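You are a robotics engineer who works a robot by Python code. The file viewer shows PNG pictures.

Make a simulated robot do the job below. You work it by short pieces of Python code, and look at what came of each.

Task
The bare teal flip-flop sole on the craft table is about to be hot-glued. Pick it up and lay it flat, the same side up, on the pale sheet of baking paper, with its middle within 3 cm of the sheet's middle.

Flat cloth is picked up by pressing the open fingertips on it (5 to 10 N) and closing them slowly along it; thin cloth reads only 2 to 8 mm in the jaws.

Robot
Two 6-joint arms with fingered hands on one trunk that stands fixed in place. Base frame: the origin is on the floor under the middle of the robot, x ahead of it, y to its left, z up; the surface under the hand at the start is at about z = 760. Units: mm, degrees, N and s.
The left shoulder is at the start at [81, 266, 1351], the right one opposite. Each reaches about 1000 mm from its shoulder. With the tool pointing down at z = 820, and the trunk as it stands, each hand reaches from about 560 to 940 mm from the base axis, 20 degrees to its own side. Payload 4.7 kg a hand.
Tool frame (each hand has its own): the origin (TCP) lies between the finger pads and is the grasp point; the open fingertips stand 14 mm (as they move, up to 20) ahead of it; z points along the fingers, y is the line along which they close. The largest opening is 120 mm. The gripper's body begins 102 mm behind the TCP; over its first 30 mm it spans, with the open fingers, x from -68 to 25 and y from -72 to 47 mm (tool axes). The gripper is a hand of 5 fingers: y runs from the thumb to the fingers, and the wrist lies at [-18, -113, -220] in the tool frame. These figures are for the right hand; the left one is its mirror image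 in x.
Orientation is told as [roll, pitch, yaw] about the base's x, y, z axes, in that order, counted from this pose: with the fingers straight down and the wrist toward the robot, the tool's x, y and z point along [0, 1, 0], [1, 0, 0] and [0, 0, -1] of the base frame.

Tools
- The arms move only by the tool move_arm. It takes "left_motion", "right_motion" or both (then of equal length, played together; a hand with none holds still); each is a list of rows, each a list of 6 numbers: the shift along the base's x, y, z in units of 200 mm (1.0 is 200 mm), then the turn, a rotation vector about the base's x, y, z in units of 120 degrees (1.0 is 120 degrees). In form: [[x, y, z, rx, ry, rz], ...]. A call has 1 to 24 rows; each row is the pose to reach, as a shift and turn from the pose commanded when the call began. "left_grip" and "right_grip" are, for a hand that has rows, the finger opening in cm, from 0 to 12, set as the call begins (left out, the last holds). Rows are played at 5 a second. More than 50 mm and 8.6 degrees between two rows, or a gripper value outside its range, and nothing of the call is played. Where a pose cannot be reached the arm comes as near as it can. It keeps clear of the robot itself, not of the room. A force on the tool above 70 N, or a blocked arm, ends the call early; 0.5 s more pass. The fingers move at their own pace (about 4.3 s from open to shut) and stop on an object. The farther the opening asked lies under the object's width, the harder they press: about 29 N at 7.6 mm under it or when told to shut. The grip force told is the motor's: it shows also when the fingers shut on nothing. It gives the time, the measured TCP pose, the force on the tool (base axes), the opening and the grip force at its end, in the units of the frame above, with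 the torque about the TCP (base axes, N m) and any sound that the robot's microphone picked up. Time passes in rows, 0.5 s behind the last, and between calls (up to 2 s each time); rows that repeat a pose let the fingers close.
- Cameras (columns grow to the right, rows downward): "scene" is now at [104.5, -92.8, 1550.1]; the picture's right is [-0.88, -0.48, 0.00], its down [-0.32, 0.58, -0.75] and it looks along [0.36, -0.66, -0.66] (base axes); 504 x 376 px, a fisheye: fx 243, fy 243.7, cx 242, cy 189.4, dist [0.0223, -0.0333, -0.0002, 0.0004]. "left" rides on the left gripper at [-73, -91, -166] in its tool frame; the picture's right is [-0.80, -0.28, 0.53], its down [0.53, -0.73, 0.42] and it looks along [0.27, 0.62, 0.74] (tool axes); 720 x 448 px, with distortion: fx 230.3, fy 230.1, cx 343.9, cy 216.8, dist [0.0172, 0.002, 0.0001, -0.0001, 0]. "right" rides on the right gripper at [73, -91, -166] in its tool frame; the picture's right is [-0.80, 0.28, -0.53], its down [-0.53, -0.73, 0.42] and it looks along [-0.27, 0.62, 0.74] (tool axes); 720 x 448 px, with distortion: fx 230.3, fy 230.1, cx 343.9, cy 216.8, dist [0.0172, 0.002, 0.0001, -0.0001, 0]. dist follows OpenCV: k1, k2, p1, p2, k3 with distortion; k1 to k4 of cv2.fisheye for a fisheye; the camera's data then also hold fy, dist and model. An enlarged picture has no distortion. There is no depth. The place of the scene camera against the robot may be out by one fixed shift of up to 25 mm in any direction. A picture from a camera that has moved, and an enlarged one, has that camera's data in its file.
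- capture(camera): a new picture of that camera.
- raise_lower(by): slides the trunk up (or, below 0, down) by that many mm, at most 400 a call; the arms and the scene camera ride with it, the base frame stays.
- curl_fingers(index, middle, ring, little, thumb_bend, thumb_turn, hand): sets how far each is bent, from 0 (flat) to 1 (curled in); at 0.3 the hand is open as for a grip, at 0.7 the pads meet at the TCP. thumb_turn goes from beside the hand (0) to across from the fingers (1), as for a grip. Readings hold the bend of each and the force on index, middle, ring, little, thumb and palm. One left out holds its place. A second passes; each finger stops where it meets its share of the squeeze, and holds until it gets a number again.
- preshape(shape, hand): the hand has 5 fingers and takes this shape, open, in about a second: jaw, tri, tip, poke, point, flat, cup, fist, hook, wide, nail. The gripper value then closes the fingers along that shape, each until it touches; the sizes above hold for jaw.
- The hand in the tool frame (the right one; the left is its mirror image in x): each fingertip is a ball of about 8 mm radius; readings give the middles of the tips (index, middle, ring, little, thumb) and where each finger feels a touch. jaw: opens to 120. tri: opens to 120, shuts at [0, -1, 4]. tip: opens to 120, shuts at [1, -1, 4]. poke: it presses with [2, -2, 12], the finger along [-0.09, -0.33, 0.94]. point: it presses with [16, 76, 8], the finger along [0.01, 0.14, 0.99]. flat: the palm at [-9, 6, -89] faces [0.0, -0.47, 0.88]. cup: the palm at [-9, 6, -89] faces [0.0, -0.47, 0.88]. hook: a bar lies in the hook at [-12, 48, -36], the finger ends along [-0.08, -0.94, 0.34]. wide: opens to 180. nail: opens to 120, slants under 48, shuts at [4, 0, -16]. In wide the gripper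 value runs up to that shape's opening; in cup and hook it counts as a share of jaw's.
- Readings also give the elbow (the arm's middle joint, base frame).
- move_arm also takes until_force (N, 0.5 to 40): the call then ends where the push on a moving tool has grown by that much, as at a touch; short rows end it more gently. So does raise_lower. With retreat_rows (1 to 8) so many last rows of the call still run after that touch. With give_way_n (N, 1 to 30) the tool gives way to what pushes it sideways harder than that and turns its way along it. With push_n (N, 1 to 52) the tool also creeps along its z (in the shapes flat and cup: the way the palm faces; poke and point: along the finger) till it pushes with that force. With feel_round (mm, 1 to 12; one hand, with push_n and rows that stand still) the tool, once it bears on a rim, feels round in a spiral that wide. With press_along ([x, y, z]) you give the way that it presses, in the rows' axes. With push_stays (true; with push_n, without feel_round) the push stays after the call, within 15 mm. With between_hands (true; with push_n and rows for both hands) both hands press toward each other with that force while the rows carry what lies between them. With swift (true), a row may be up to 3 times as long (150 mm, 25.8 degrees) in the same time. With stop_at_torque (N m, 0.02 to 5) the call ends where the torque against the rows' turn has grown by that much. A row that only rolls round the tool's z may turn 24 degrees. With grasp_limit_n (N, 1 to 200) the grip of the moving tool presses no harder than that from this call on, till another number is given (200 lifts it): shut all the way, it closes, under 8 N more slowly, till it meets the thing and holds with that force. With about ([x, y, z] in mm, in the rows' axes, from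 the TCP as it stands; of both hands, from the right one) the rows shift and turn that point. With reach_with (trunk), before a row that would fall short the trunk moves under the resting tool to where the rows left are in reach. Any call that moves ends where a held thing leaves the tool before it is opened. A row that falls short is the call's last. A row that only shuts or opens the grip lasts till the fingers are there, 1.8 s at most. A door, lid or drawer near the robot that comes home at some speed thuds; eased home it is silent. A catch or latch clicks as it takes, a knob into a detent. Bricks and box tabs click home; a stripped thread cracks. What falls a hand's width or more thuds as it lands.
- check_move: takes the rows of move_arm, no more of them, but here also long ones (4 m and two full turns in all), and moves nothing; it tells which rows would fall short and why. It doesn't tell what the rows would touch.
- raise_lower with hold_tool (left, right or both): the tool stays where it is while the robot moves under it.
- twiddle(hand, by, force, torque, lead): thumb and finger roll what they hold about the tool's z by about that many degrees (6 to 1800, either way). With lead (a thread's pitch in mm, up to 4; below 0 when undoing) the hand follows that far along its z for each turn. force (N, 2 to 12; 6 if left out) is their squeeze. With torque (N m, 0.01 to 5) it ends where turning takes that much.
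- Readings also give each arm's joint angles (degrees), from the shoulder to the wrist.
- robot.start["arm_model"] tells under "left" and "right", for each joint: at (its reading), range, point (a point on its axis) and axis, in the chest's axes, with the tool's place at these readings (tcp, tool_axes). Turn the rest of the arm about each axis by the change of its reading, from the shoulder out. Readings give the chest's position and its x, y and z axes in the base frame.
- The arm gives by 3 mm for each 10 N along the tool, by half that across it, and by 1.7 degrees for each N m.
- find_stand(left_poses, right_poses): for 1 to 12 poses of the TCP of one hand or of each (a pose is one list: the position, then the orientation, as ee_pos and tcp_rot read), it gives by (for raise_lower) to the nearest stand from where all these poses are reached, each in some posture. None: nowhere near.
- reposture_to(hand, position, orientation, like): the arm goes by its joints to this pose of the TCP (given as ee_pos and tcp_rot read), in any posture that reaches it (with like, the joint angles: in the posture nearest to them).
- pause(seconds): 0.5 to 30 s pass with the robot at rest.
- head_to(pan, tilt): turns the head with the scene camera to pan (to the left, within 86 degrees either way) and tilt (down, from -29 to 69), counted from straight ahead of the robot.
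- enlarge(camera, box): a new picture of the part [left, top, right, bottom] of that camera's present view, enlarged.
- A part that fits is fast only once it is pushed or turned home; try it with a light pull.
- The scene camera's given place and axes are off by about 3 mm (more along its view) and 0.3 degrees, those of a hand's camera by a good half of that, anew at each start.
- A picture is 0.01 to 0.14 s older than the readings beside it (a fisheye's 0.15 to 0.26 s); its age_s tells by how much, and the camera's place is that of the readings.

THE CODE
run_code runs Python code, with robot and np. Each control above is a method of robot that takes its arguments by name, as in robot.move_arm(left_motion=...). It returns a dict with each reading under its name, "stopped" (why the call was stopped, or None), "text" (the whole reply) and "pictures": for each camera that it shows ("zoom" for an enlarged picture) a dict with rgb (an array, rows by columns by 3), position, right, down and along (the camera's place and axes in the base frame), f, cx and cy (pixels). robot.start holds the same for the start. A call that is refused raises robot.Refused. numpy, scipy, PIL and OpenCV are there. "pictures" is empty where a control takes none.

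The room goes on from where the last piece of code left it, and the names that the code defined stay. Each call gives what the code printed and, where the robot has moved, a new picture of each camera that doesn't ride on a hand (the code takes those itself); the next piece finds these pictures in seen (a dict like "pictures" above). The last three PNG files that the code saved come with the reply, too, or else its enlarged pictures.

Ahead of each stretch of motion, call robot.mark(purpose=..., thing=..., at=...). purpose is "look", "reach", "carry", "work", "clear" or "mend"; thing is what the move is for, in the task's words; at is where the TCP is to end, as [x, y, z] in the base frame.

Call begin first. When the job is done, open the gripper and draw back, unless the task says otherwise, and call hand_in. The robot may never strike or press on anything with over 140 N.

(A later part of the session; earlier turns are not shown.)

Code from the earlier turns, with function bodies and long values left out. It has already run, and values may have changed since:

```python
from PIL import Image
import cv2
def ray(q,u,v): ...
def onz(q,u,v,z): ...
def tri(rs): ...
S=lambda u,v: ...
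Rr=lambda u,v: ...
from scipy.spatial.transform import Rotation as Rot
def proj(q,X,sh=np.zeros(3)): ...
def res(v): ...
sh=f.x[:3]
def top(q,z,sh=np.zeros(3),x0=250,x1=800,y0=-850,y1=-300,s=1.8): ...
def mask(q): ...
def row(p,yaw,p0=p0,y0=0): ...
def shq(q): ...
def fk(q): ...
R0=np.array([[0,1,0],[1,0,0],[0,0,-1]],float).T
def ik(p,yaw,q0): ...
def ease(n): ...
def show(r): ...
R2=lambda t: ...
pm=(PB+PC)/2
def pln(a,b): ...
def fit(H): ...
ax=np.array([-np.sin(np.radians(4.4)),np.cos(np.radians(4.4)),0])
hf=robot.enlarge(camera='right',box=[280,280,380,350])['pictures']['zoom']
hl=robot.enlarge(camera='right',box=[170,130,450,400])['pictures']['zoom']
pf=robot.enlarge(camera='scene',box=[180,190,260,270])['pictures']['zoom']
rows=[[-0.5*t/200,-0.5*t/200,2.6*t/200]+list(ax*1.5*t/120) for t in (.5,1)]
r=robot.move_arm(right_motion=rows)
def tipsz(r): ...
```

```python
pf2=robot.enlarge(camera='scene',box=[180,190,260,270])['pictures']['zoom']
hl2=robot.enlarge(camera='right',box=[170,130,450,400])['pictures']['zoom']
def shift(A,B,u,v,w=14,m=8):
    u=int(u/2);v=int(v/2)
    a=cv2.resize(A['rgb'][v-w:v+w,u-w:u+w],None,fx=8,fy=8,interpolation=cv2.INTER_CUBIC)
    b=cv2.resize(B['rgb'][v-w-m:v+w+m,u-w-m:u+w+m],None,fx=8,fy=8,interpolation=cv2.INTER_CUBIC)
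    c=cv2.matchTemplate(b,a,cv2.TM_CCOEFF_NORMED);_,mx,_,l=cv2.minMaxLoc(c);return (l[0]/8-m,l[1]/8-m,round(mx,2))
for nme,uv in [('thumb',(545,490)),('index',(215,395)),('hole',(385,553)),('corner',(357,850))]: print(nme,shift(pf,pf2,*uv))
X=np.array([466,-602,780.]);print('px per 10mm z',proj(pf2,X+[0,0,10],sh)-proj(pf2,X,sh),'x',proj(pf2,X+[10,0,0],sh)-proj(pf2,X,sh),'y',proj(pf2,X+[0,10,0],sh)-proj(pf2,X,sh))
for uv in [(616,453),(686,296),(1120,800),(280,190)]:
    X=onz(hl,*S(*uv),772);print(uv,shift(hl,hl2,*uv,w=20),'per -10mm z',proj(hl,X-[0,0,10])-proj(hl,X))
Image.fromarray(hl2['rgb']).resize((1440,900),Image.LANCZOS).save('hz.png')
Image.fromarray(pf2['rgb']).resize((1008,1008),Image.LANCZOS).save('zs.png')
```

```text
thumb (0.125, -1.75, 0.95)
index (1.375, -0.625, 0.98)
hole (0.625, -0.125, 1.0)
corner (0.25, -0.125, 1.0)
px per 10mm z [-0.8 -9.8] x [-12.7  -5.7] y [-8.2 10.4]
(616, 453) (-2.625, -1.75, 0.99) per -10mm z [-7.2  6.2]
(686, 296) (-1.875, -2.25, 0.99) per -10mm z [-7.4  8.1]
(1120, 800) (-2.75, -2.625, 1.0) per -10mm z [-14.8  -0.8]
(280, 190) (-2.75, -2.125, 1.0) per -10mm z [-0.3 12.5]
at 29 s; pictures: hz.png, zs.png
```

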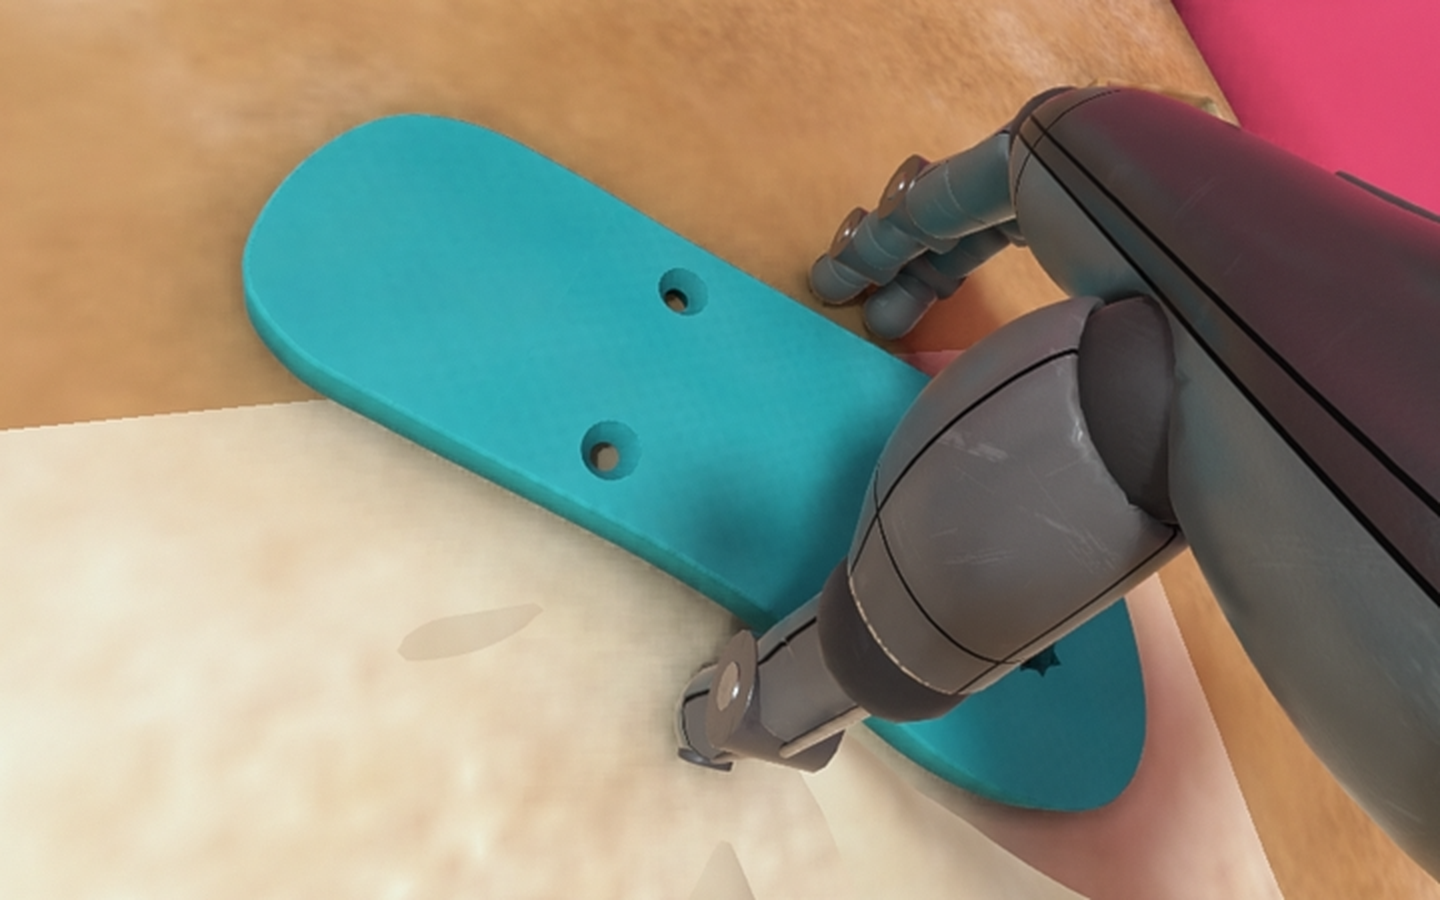

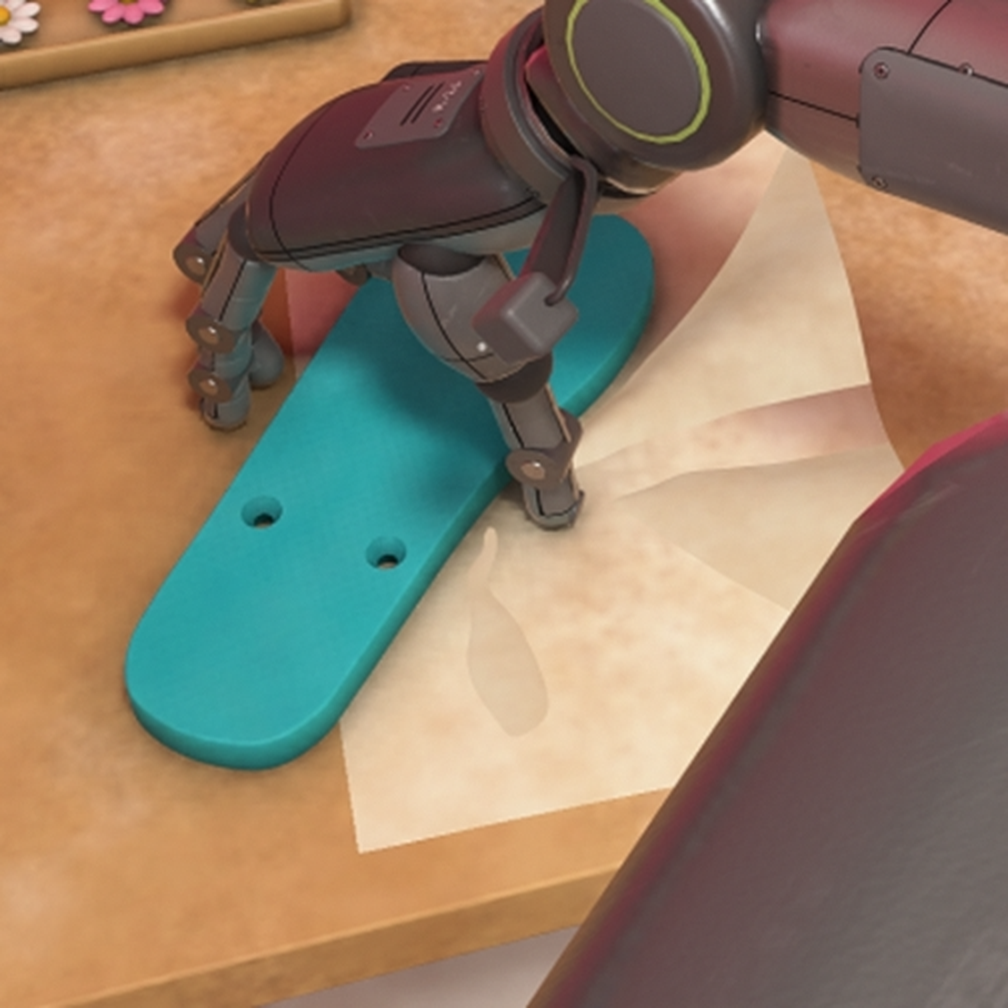

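```python
r=robot.move_arm(right_motion=[[0]*6]*6,right_grip=6.5,grasp_limit_n=7);show(r);print(r.get('right_touch'))
hg=robot.enlarge(camera='right',box=[170,130,450,400])['pictures']['zoom'];rg=r
Image.fromarray(hg['rgb']).resize((1440,900),Image.LANCZOS).save('hz.png')
hf=robot.enlarge(camera='right',box=[280,280,380,350])['pictures']['zoom']
Image.fromarray(hf['rgb']).resize((1440,900),Image.LANCZOS).save('hf.png')
pf=robot.enlarge(camera='scene',box=[180,190,260,270])['pictures']['zoom']
Image.fromarray(pf['rgb']).resize((1008,1008),Image.LANCZOS).save('zs.png')
```

```text
stopped None
t 31.6
right_ee_pos [526.8, -597.2, 773.9]
right_tcp_rot [0.0, -0.1, 4.4]
right_ft_force [-0.2, 0.5, -0.5]
right_wrist_torque [-0.04, -0.02, 0.0]
right_width 75.9
right_finger_force 7.2
right_finger forces [3.4, 3.5, 0.1, 0.0, 6.8, 0.0]
right_fingertips [[11.1, 45.5, 5.2], [-9.6, 47.1, 4.7], [-28.8, -7.3, -75.9], [-43.5, -7.7, -82.4], [-0.2, -49.3, 2.7]]
right_joint angles [-1.6, 46.0, 0.0, 84.2, 53.4, -47.8, -12.2]
right_elbow [91.2, -575.0, 1052.6]
chest position [3.7, -2.7, 1347.1]
[[10.4, 39.0, 5.5], [-10.7, 40.8, 4.0], None, None, [0.0, -42.2, 2.8]]
at 32 s; pictures: scene, hz.png, hf.png, zs.png
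```

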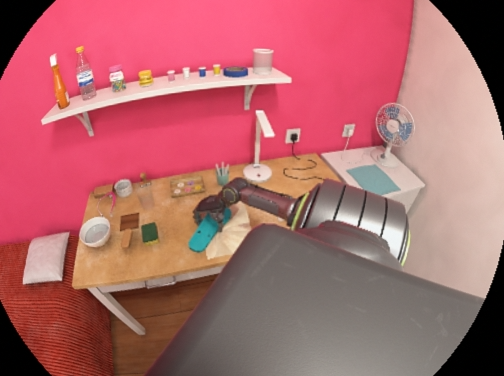

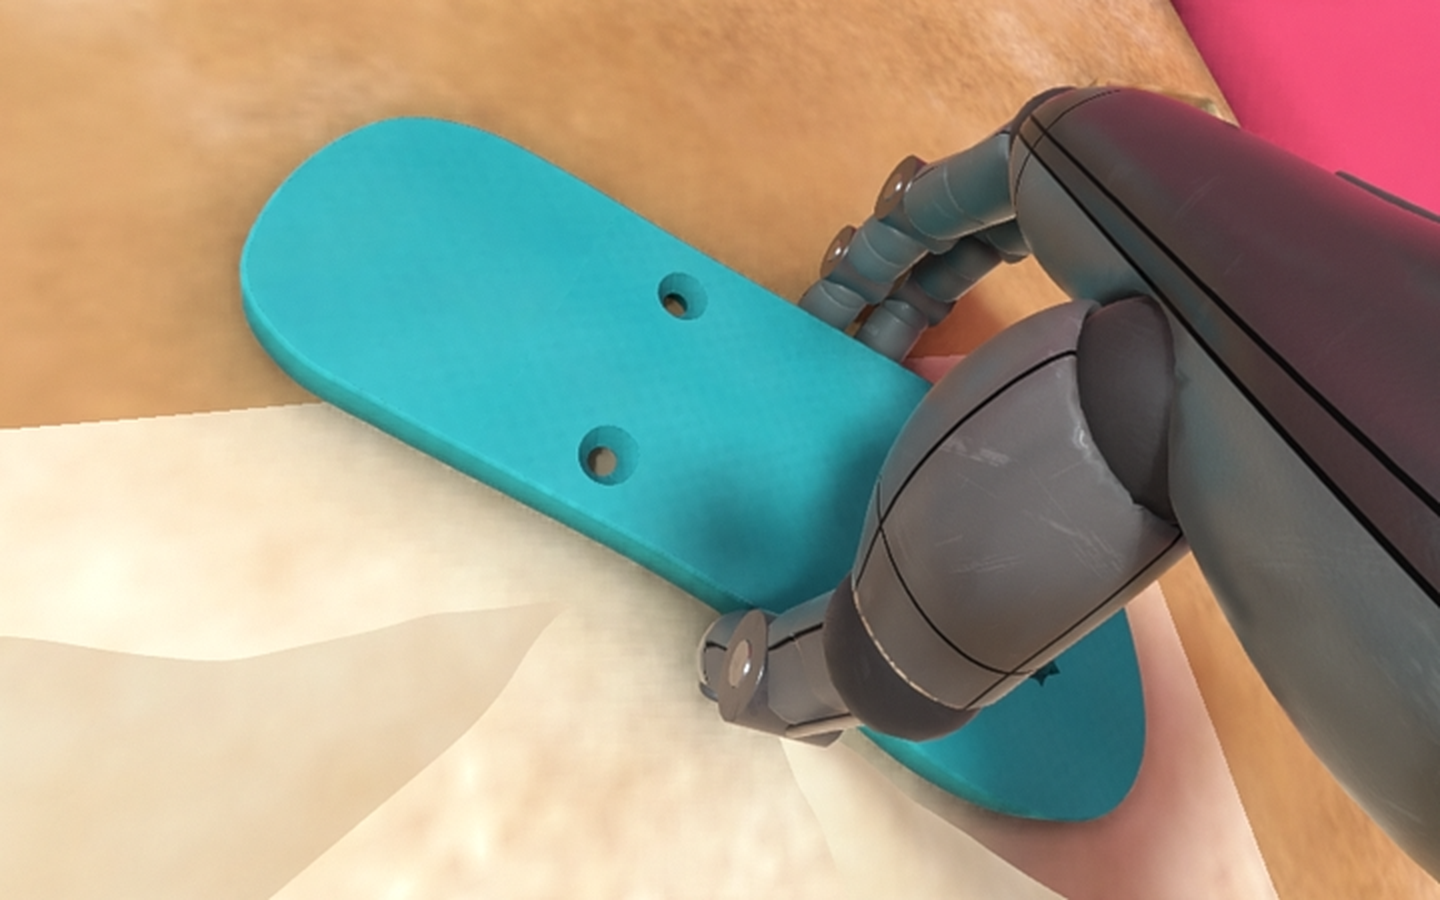

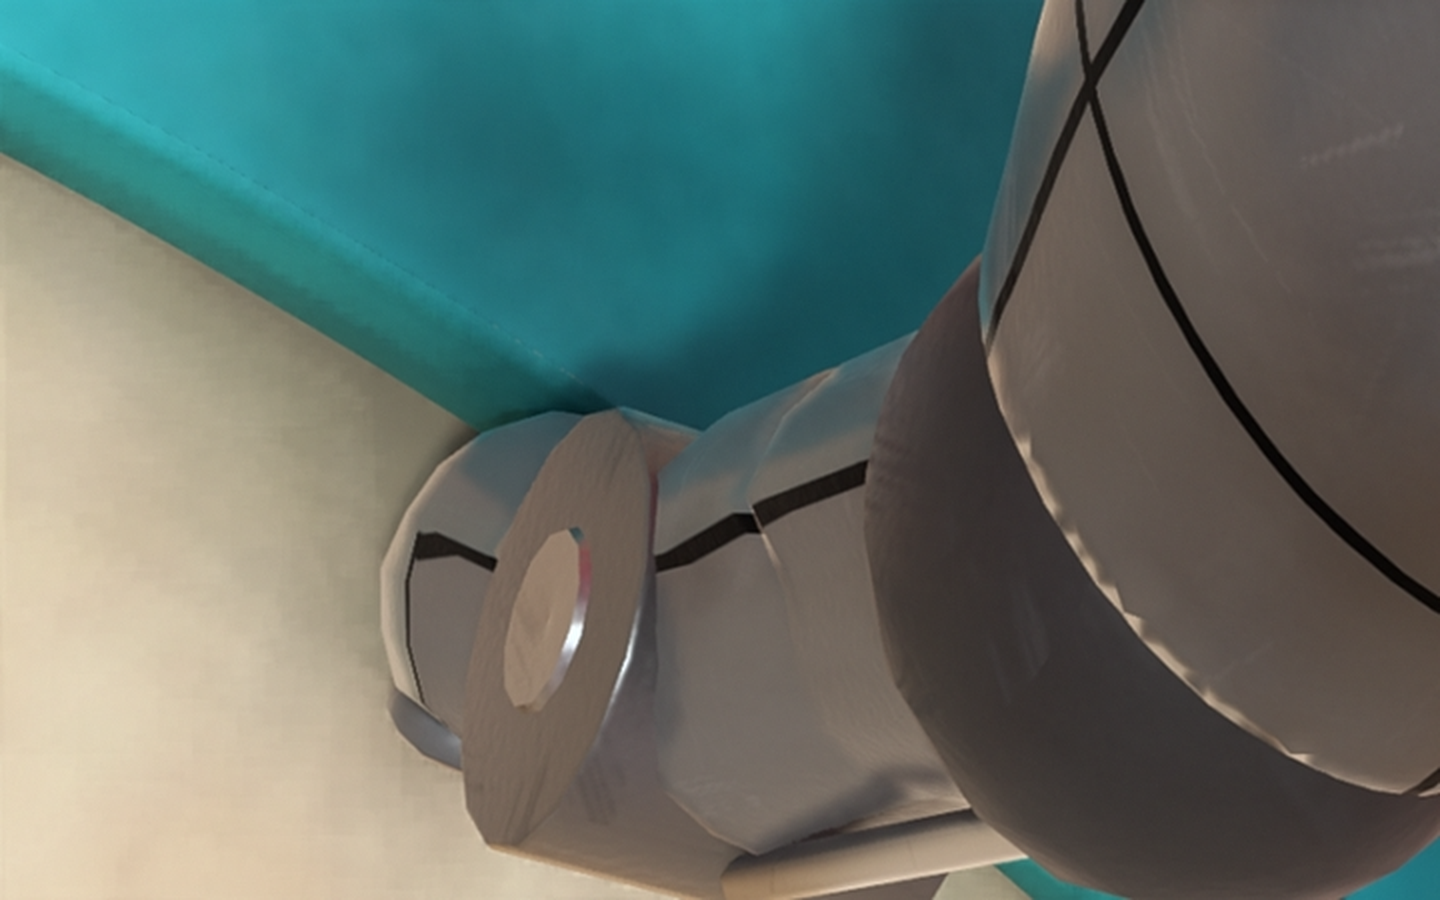

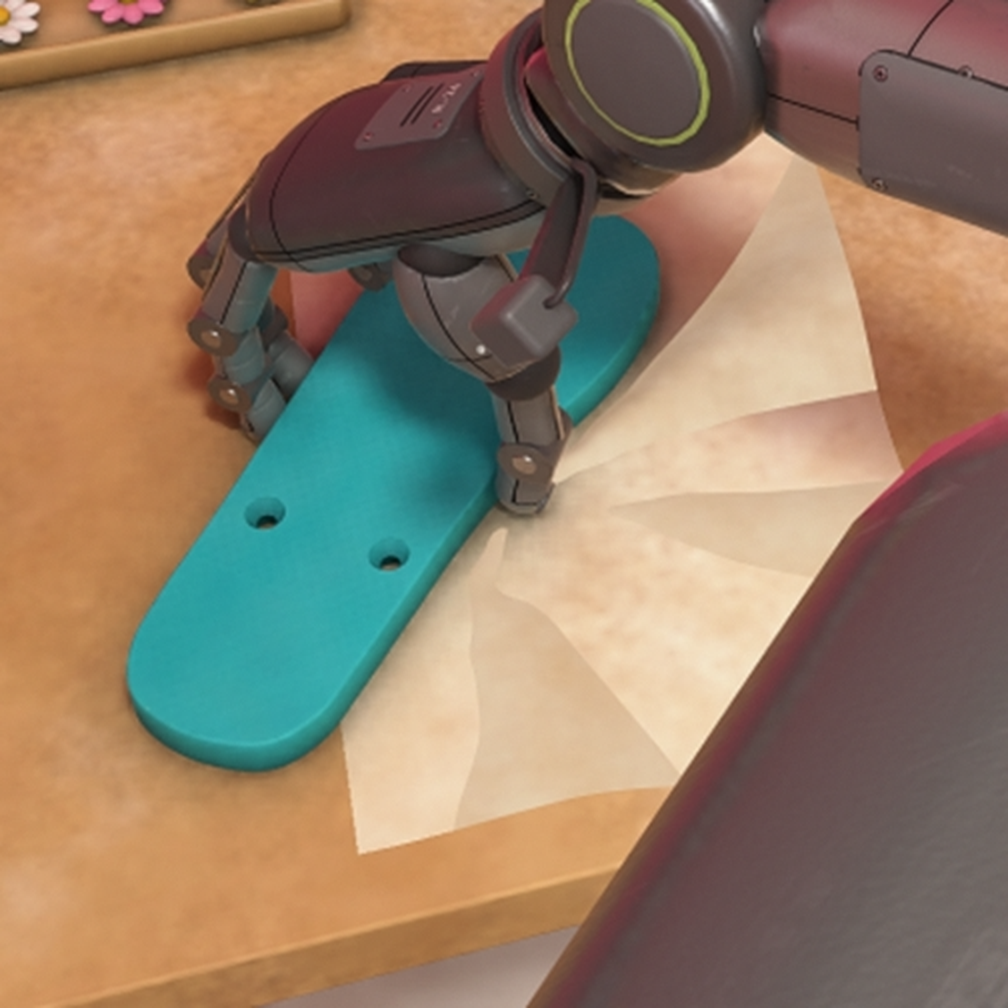

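```python
H3=np.array([onz(hg,*S(*b),770)[:2] for b in [(608,454),(682,296),(1038,660)]])
C3,c3,ang3=fit(H3);mid=(c3+np.array(cv2.minAreaRect(C3.astype(np.float32))[0]))/2
print(H3,c3,mid,ang3,'paper A',onz(shq(pf),*S(358,853),762))
cur=np.array(rg['right_ee_pos'],float);cyaw=4.4
pm2=pm+[2,1.5]
dy=132.5-ang3
tgt=pm2-R2(np.radians(dy))@(mid-cur[:2]);print(dy,tgt)
assert 35<dy<48 and np.linalg.norm(tgt-[476,-638])<12
N=16;rows=[]
for i in range(1,N+1):
    t=np.clip((i-4)/(N-4),0,1);e=t*t*(3-2*t)
    u=min(1,i/6);up=28*u*u*(3-2*u);w=np.clip((i-11)/5,0,1);up-=16*w*w*(3-2*w)
    rows.append(row(np.r_[cur[:2]+(tgt-cur[:2])*e,cur[2]+up],cyaw+dy*e,cur,cyaw))
robot.mark(purpose='carry',thing='teal flip-flop sole',at=[float(tgt[0]),float(tgt[1]),775])
r=robot.move_arm(right_motion=rows);show(r);print(r.get('right_touch'))
hl=robot.enlarge(camera='right',box=[170,130,450,400])['pictures']['zoom']
Image.fromarray(hl['rgb']).resize((1440,900),Image.LANCZOS).save('hz.png')
pf=robot.enlarge(camera='scene',box=[180,180,270,270])['pictures']['zoom']
Image.fromarray(pf['rgb']).resize((1008,1008),Image.LANCZOS).save('zs.png')
```

```text
[[ 498.6 -551.4]
 [ 544.7 -545.5]
 [ 515.5 -680.9]] [ 522.  -598.9] [ 524.4 -597.1] 90.84377205690447 paper A [ 446.1 -464.2  762. ]
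41.65622794309553 [ 476.5 -640.8]
stopped None
t 35.2
right_ee_pos [476.0, -641.2, 785.8]
right_tcp_rot [0.1, -0.2, 46.2]
right_ft_force [0.4, 0.2, -1.3]
right_wrist_torque [-0.01, -0.04, -0.02]
right_width 75.9
right_finger_force 7.4
right_finger forces [3.4, 3.5, 0.1, 0.0, 6.8, 0.0]
right_fingertips [[11.1, 45.5, 5.2], [-9.6, 47.1, 4.7], [-30.2, -5.8, -78.1], [-43.8, -7.3, -83.2], [-0.2, -49.3, 2.7]]
right_joint angles [2.4, 53.2, 0.0, 65.9, 92.1, -65.4, -77.2]
right_elbow [117.8, -610.2, 1095.6]
chest position [3.9, -3.3, 1347.1]
[[10.1, 38.5, 4.9], [-10.6, 41.5, 5.0], None, None, [-1.0, -41.7, 2.7]]
at 35 s; pictures: scene, hz.png, zs.png
```

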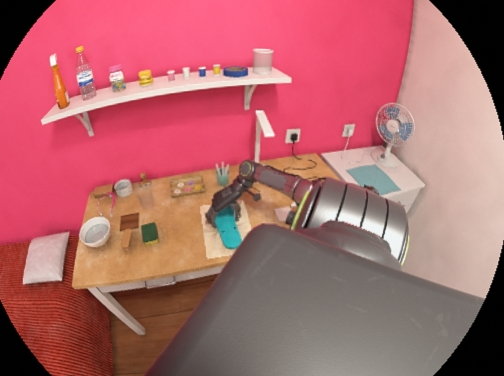

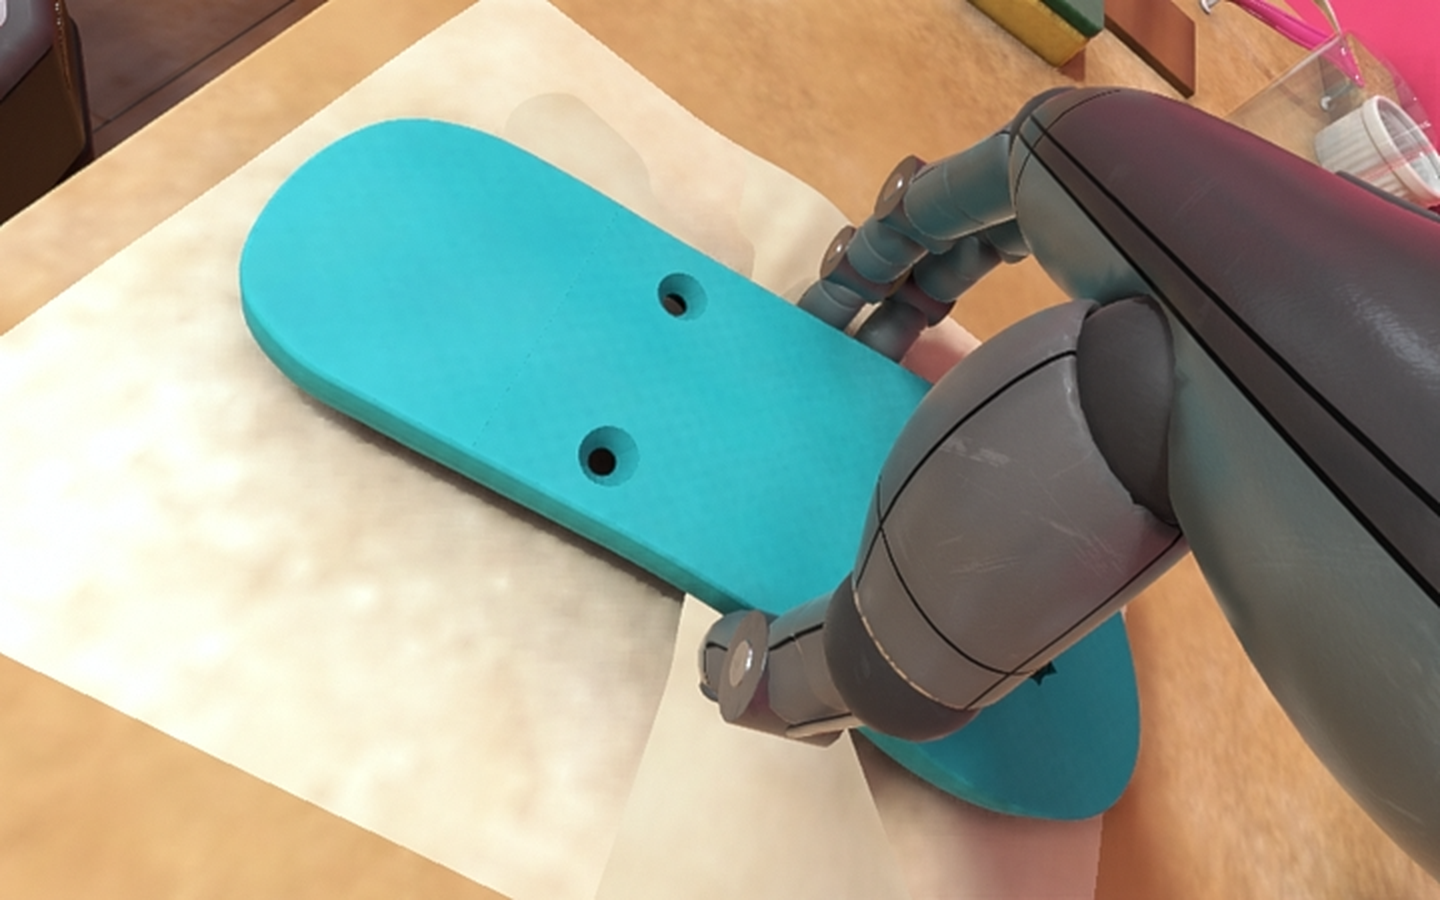

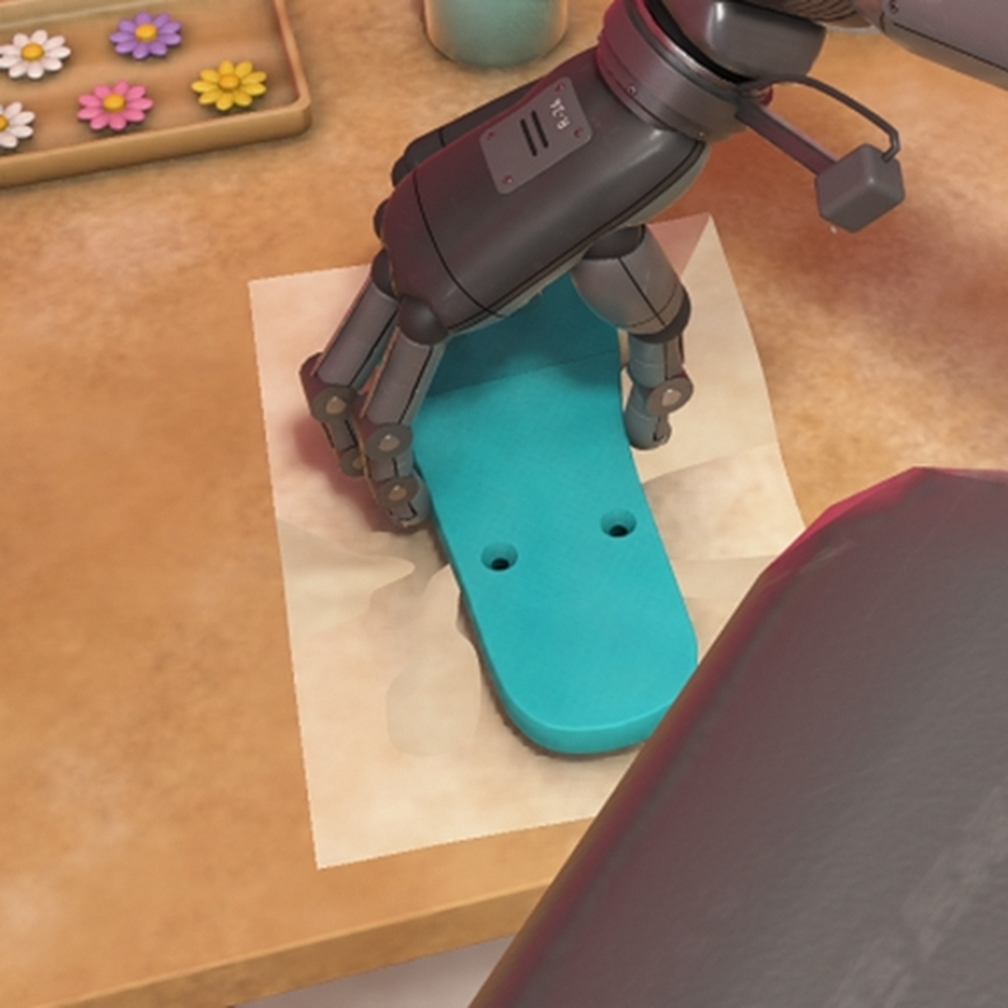

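```python
q_=shq(pf)
A_,B_,D_=[onz(q_,*S(*b),762)[:2] for b in [(317,868),(248,282),(709,213)]]
print(A_,B_,D_,'mid',(A_+D_)/2)
h3=robot.capture(camera='right')['pictures']['right']
Hs=np.array([onz(q_,*S(*b),777+11.5)[:2] for b in [(618,522),(499,556)]]);print('holes scene',Hs)
H4=np.array([onz(hl,*S(*b),770+12)[:2] for b in [(608,455),(682,297),(1035,660)]]);print('holes hand',H4)
C4,c4,ang4=fit(H4);print(c4,cv2.minAreaRect(C4.astype(np.float32)),ang4)
im=top(h3,758,x0=270,x1=680,y0=-840,y1=-440,s=2.4)
for c in C4: cv2.circle(im,(int((c[0]-270)*2.4),int((-440-c[1])*2.4)),1,(255,0,0),-1)
for c in (A_,B_,D_,A_+D_-B_,(A_+D_)/2): cv2.circle(im,(int((c[0]-270)*2.4),int((-440-c[1])*2.4)),4,(0,0,255),-1)
Image.fromarray(im).save('t3.png')
```

```text
[ 447.  -464.6] [ 633.7 -679.3] [ 484.9 -809.6] mid [ 466.  -637.1]
holes scene [[ 422.  -624.5]
 [ 451.8 -589.9]]
holes hand [[ 423.7 -627.1]
 [ 453.8 -592.5]
 [ 519.9 -710.9]]
[ 471.7 -646.7] ((472.8435363769531, -640.6824951171875), (99.97160339355469, 260.2644348144531), 39.88995361328125) 132.29993036941227
at 35 s; pictures: t3.png
```

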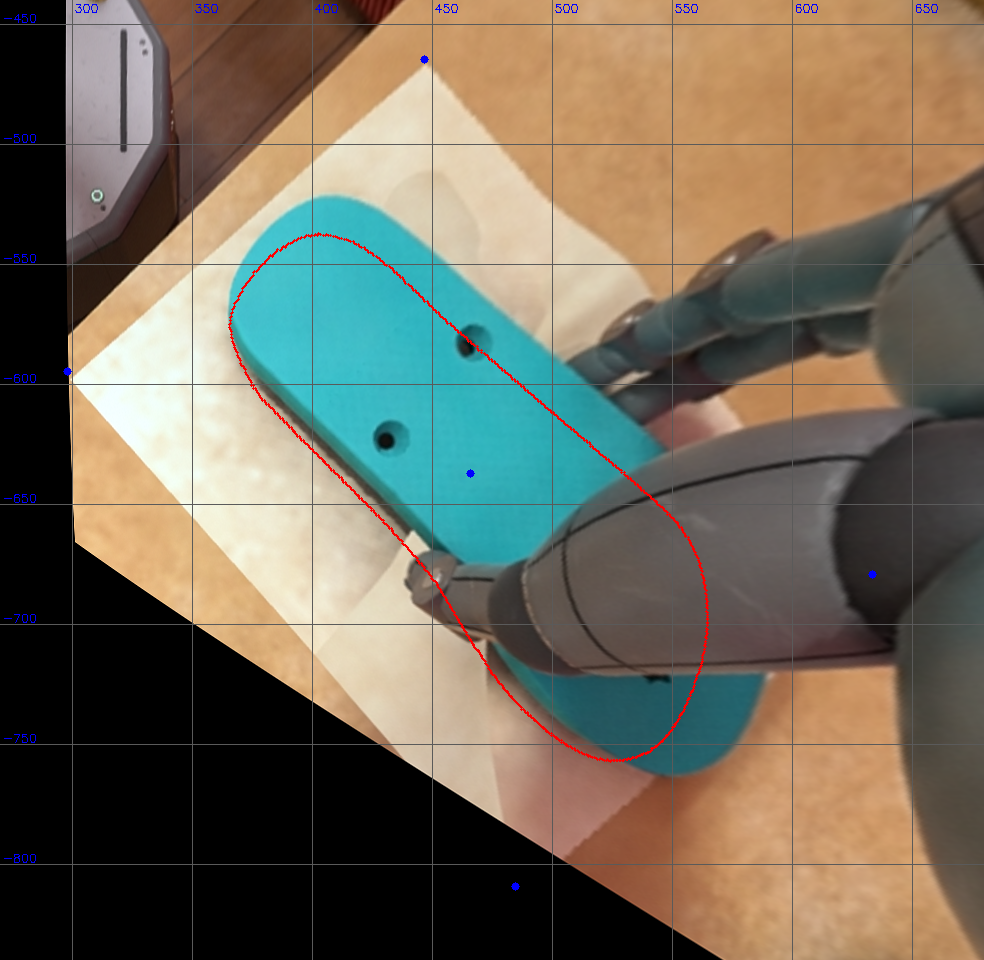

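```python
robot.mark(purpose='carry',thing='teal flip-flop sole',at=[471.5,-637.2,774])
ds=[1,2.5,4.5,7,9,10.5,11.5,12.5,13.3,14.1,15,16]
rows=[[-4.5*min(1,(i+1)/3)/200,4*min(1,(i+1)/3)/200,-d/200,0,0,0] for i,d in enumerate(ds)]
r=robot.move_arm(right_motion=rows,until_force=2.5);show(r);print(r.get('right_touch'))
hl=robot.enlarge(camera='right',box=[170,130,450,400])['pictures']['zoom']
Image.fromarray(hl['rgb']).resize((1440,900),Image.LANCZOS).save('hz.png')
pf=robot.enlarge(camera='scene',box=[180,180,270,270])['pictures']['zoom']
Image.fromarray(pf['rgb']).resize((1008,1008),Image.LANCZOS).save('zs.png')
```

```text
stopped stopped in row 11 (right hand): the force on the tool changed by as much as was asked; the commanded pose now lies on the row's line, as far along as the tool got
t 37.9
right_ee_pos [471.5, -637.7, 775.2]
right_tcp_rot [0.1, -0.2, 46.3]
right_ft_force [-0.1, 0.1, -0.1]
right_wrist_torque [0.0, -0.01, -0.04]
right_width 75.8
right_finger_force 7.4
right_finger forces [3.5, 3.6, 0.0, 0.0, 6.9, 0.0]
right_fingertips [[11.1, 45.5, 5.2], [-9.6, 47.1, 4.7], [-30.2, -5.8, -78.1], [-43.8, -7.3, -83.2], [-0.2, -49.3, 2.7]]
right_joint angles [1.8, 52.4, 0.0, 65.7, 91.8, -64.8, -78.0]
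right_elbow [115.6, -604.3, 1090.2]
chest position [3.8, -3.2, 1347.1]
[[9.5, 38.8, 5.4], [-10.8, 40.7, 4.7], None, None, [-1.1, -42.5, 3.0]]
at 38 s; pictures: scene, hz.png, zs.png
```

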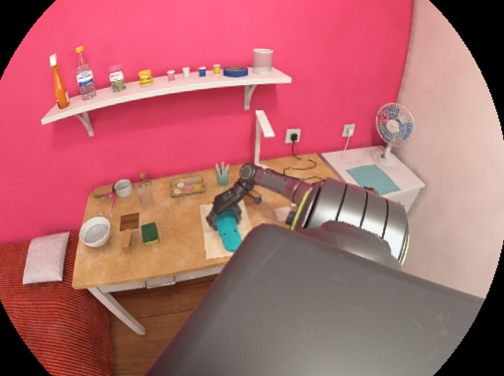

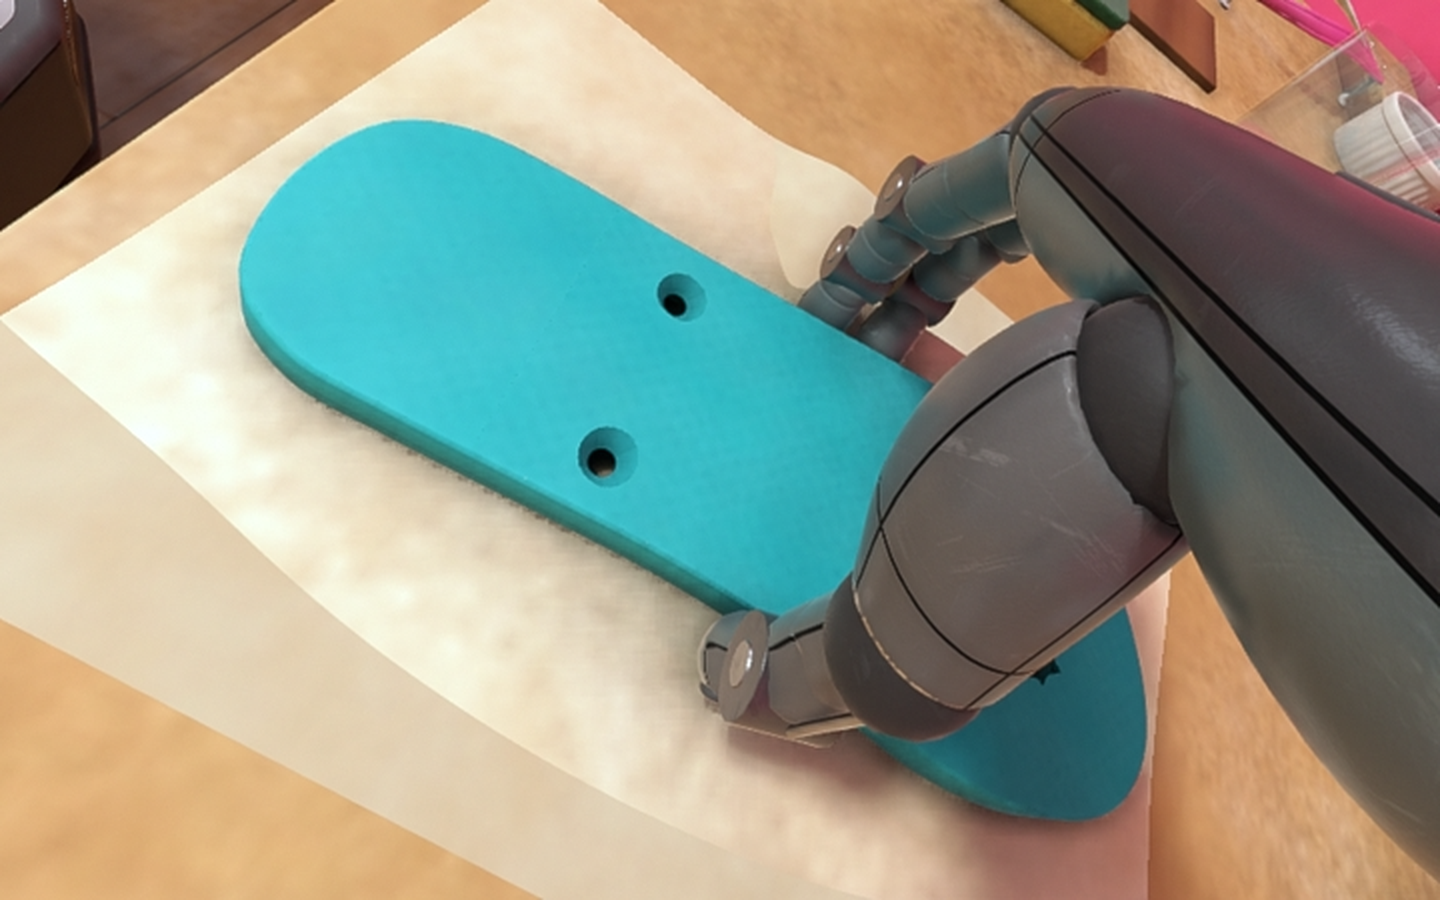

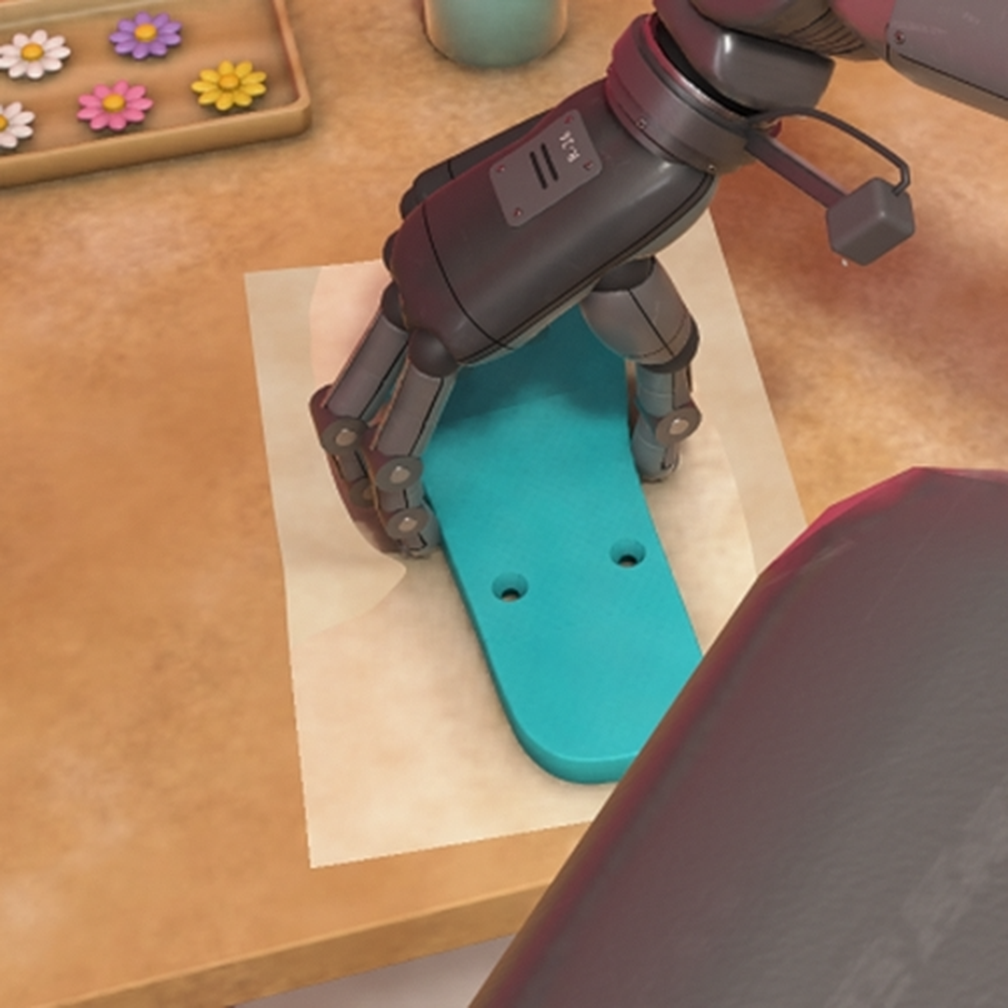

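```python
E=np.array([405,-560,985.])
robot.mark(purpose='clear',thing='teal flip-flop sole',at=list(E))
cur=np.array(r['right_ee_pos'],float);cyaw=46.2
r=robot.move_arm(right_motion=[[0,0,0,0,0,0],[0,0,.5/200,0,0,0],[0,0,1/200,0,0,0]],right_grip=10.0);print(r['right_width'],r['right_finger forces'],r['stopped'])
assert r['right_width']>88
N=18;rows=[]
for i in range(1,N+1):
    t=np.clip((i-5)/(N-5),0,1);e=t*t*(3-2*t);u=i/N;u=u*u*(3-2*u)
    rows.append(row(np.r_[cur[:2]+(E[:2]-cur[:2])*e,cur[2]+(E[2]-cur[2])*u],cyaw+(5-cyaw)*e,cur,cyaw))
r=robot.move_arm(right_motion=rows);show(r)
pf=robot.enlarge(camera='scene',box=[180,180,270,270])['pictures']['zoom']
Image.fromarray(pf['rgb']).resize((1008,1008),Image.LANCZOS).save('zs.png')
h5=robot.capture(camera='right')['pictures']['right'];Image.fromarray(h5['rgb']).resize((1440,896),Image.LANCZOS).save('h2.png')
Image.fromarray(top(shq(pf),762,x0=270,x1=680,y0=-840,y1=-440,s=2.4)).save('t3.png')
```

```text
97.7 [0.0, 0.1, 0.1, 0.0, 0.0, 0.0] None
stopped None
t 44.4
right_ee_pos [404.7, -560.5, 983.1]
right_tcp_rot [0.0, 0.0, 5.1]
right_ft_force [0.2, -0.4, 0.2]
right_wrist_torque [-0.01, 0.0, 0.03]
right_width 101.0
right_finger_force 0.0
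right_finger forces [0.0, 0.1, 0.0, 0.1, 0.0, 0.0]
right_fingertips [[10.1, 58.1, 5.3], [-11.5, 57.9, 4.3], [-29.1, -8.4, -66.1], [-43.8, -9.9, -74.1], [0.7, -58.4, 4.9]]
right_joint angles [-32.3, 91.6, 0.0, 123.8, 47.3, -30.6, 43.0]
right_elbow [20.9, -693.1, 1365.0]
chest position [3.2, -3.8, 1348.3]
at 44 s; pictures: scene, zs.png, h2.png, t3.png
```

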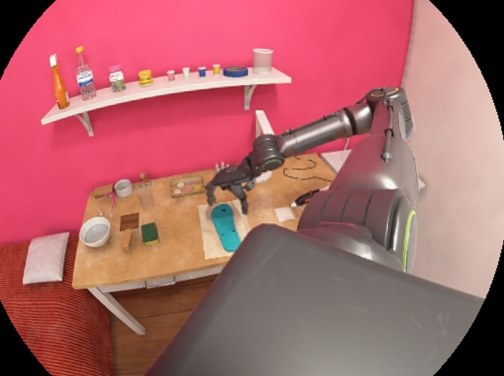

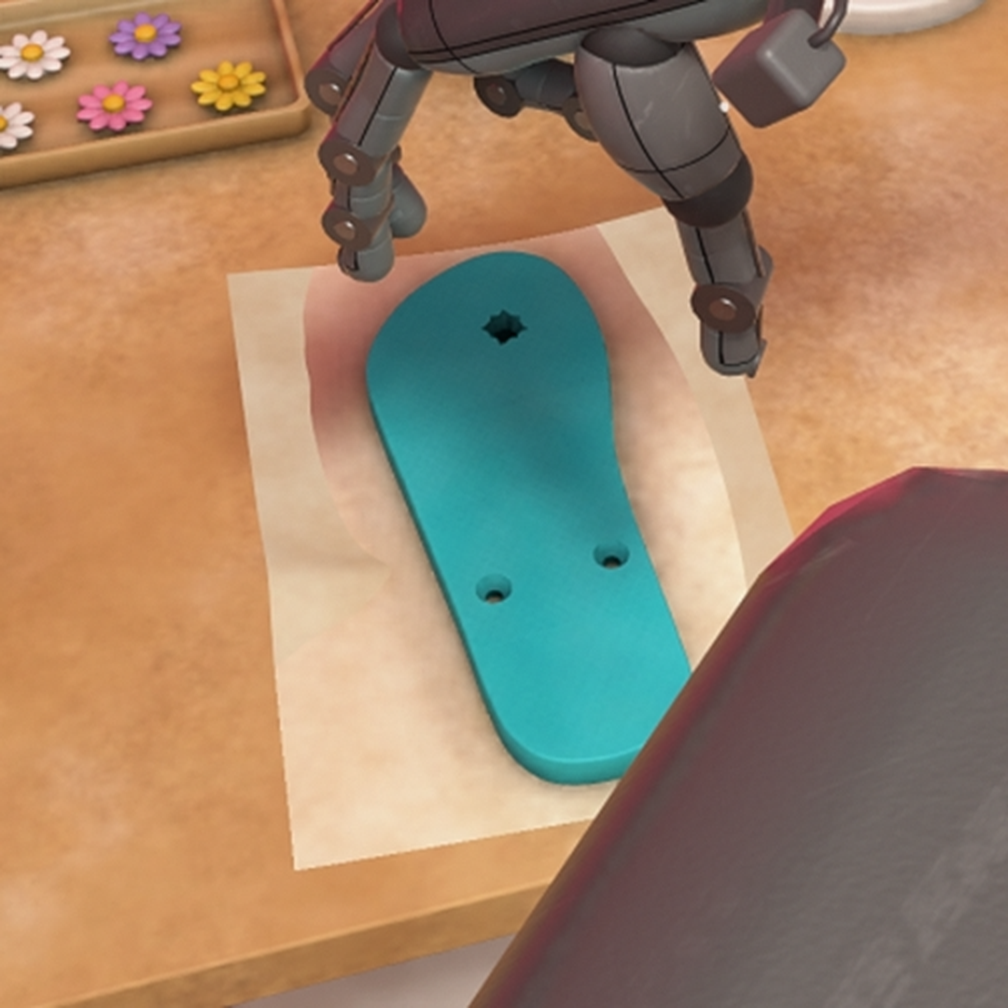

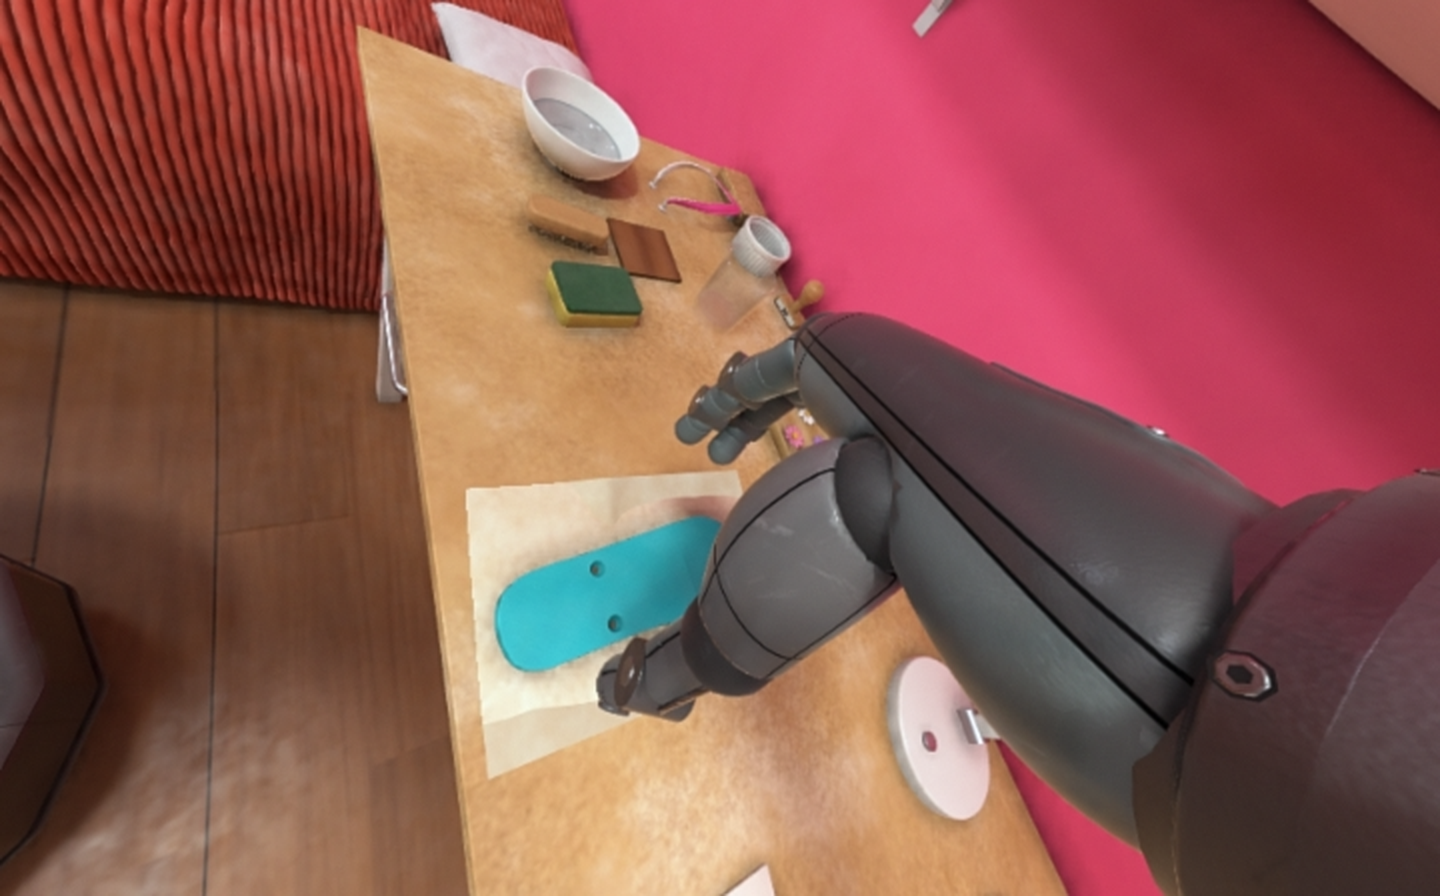

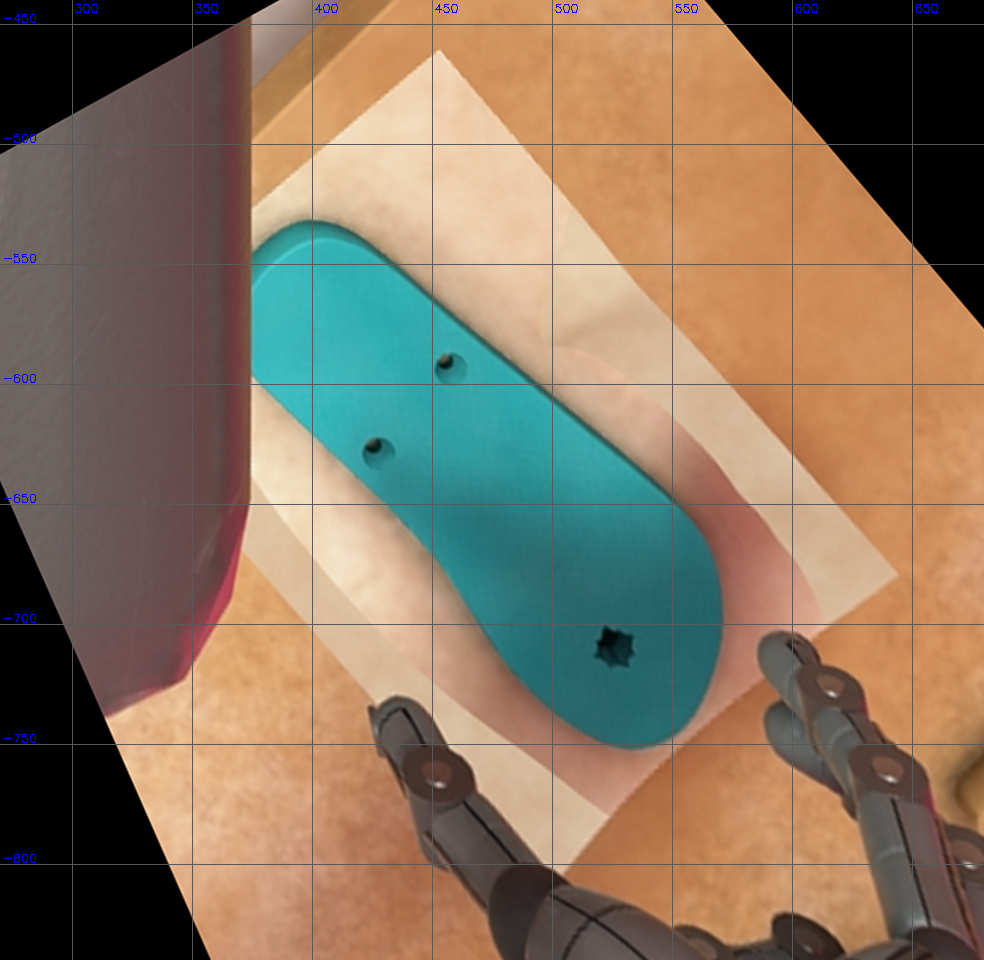

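```python
q_=shq(pf)
Hs=np.array([onz(q_,*S(*b),777)[:2] for b in [(611,555),(493,588),(504,327)]])
C5,c5,a5=fit(Hs)
A_,B_,Cc=[onz(h5,*S(*b),758)[:2] for b in [(467,489),(737,471),(489,778)]]
m=(B_+Cc)/2
print('sheet',A_,B_,Cc,m,'moved',np.linalg.norm(m-pm),'angle',np.degrees(np.arctan2(*(A_-B_)[::-1])))
print('sole',c5,cv2.minAreaRect(C5.astype(np.float32))[0],a5,'offset',np.linalg.norm(c5-m))
for a_,b_ in [((611,555),(615,623)),((493,588),(597,569))]: print(tri([ray(q_,*S(*a_)),ray(h5,*S(*b_))]))
z=robot.enlarge(camera='scene',box=[70,70,340,300])['pictures']['zoom'];Image.fromarray(z['rgb']).resize((1008,1008),Image.LANCZOS).save('zs.png')
```

```text
sheet [ 455.4 -461. ] [ 646.6 -679.6] [ 304.7 -591.5] [ 475.7 -635.6] moved 8.846784090329237 angle 131.171428283138
sole [ 469.2 -636.4] (470.1273193359375, -630.38330078125) 133.54074584231017 offset 6.550293735689668
(array([ 421.4, -617.7,  777.5]), [0.6, 0.6])
(array([ 449.9, -582.7,  779.3]), [0.0, 0.0])
at 44 s; pictures: zs.png
```

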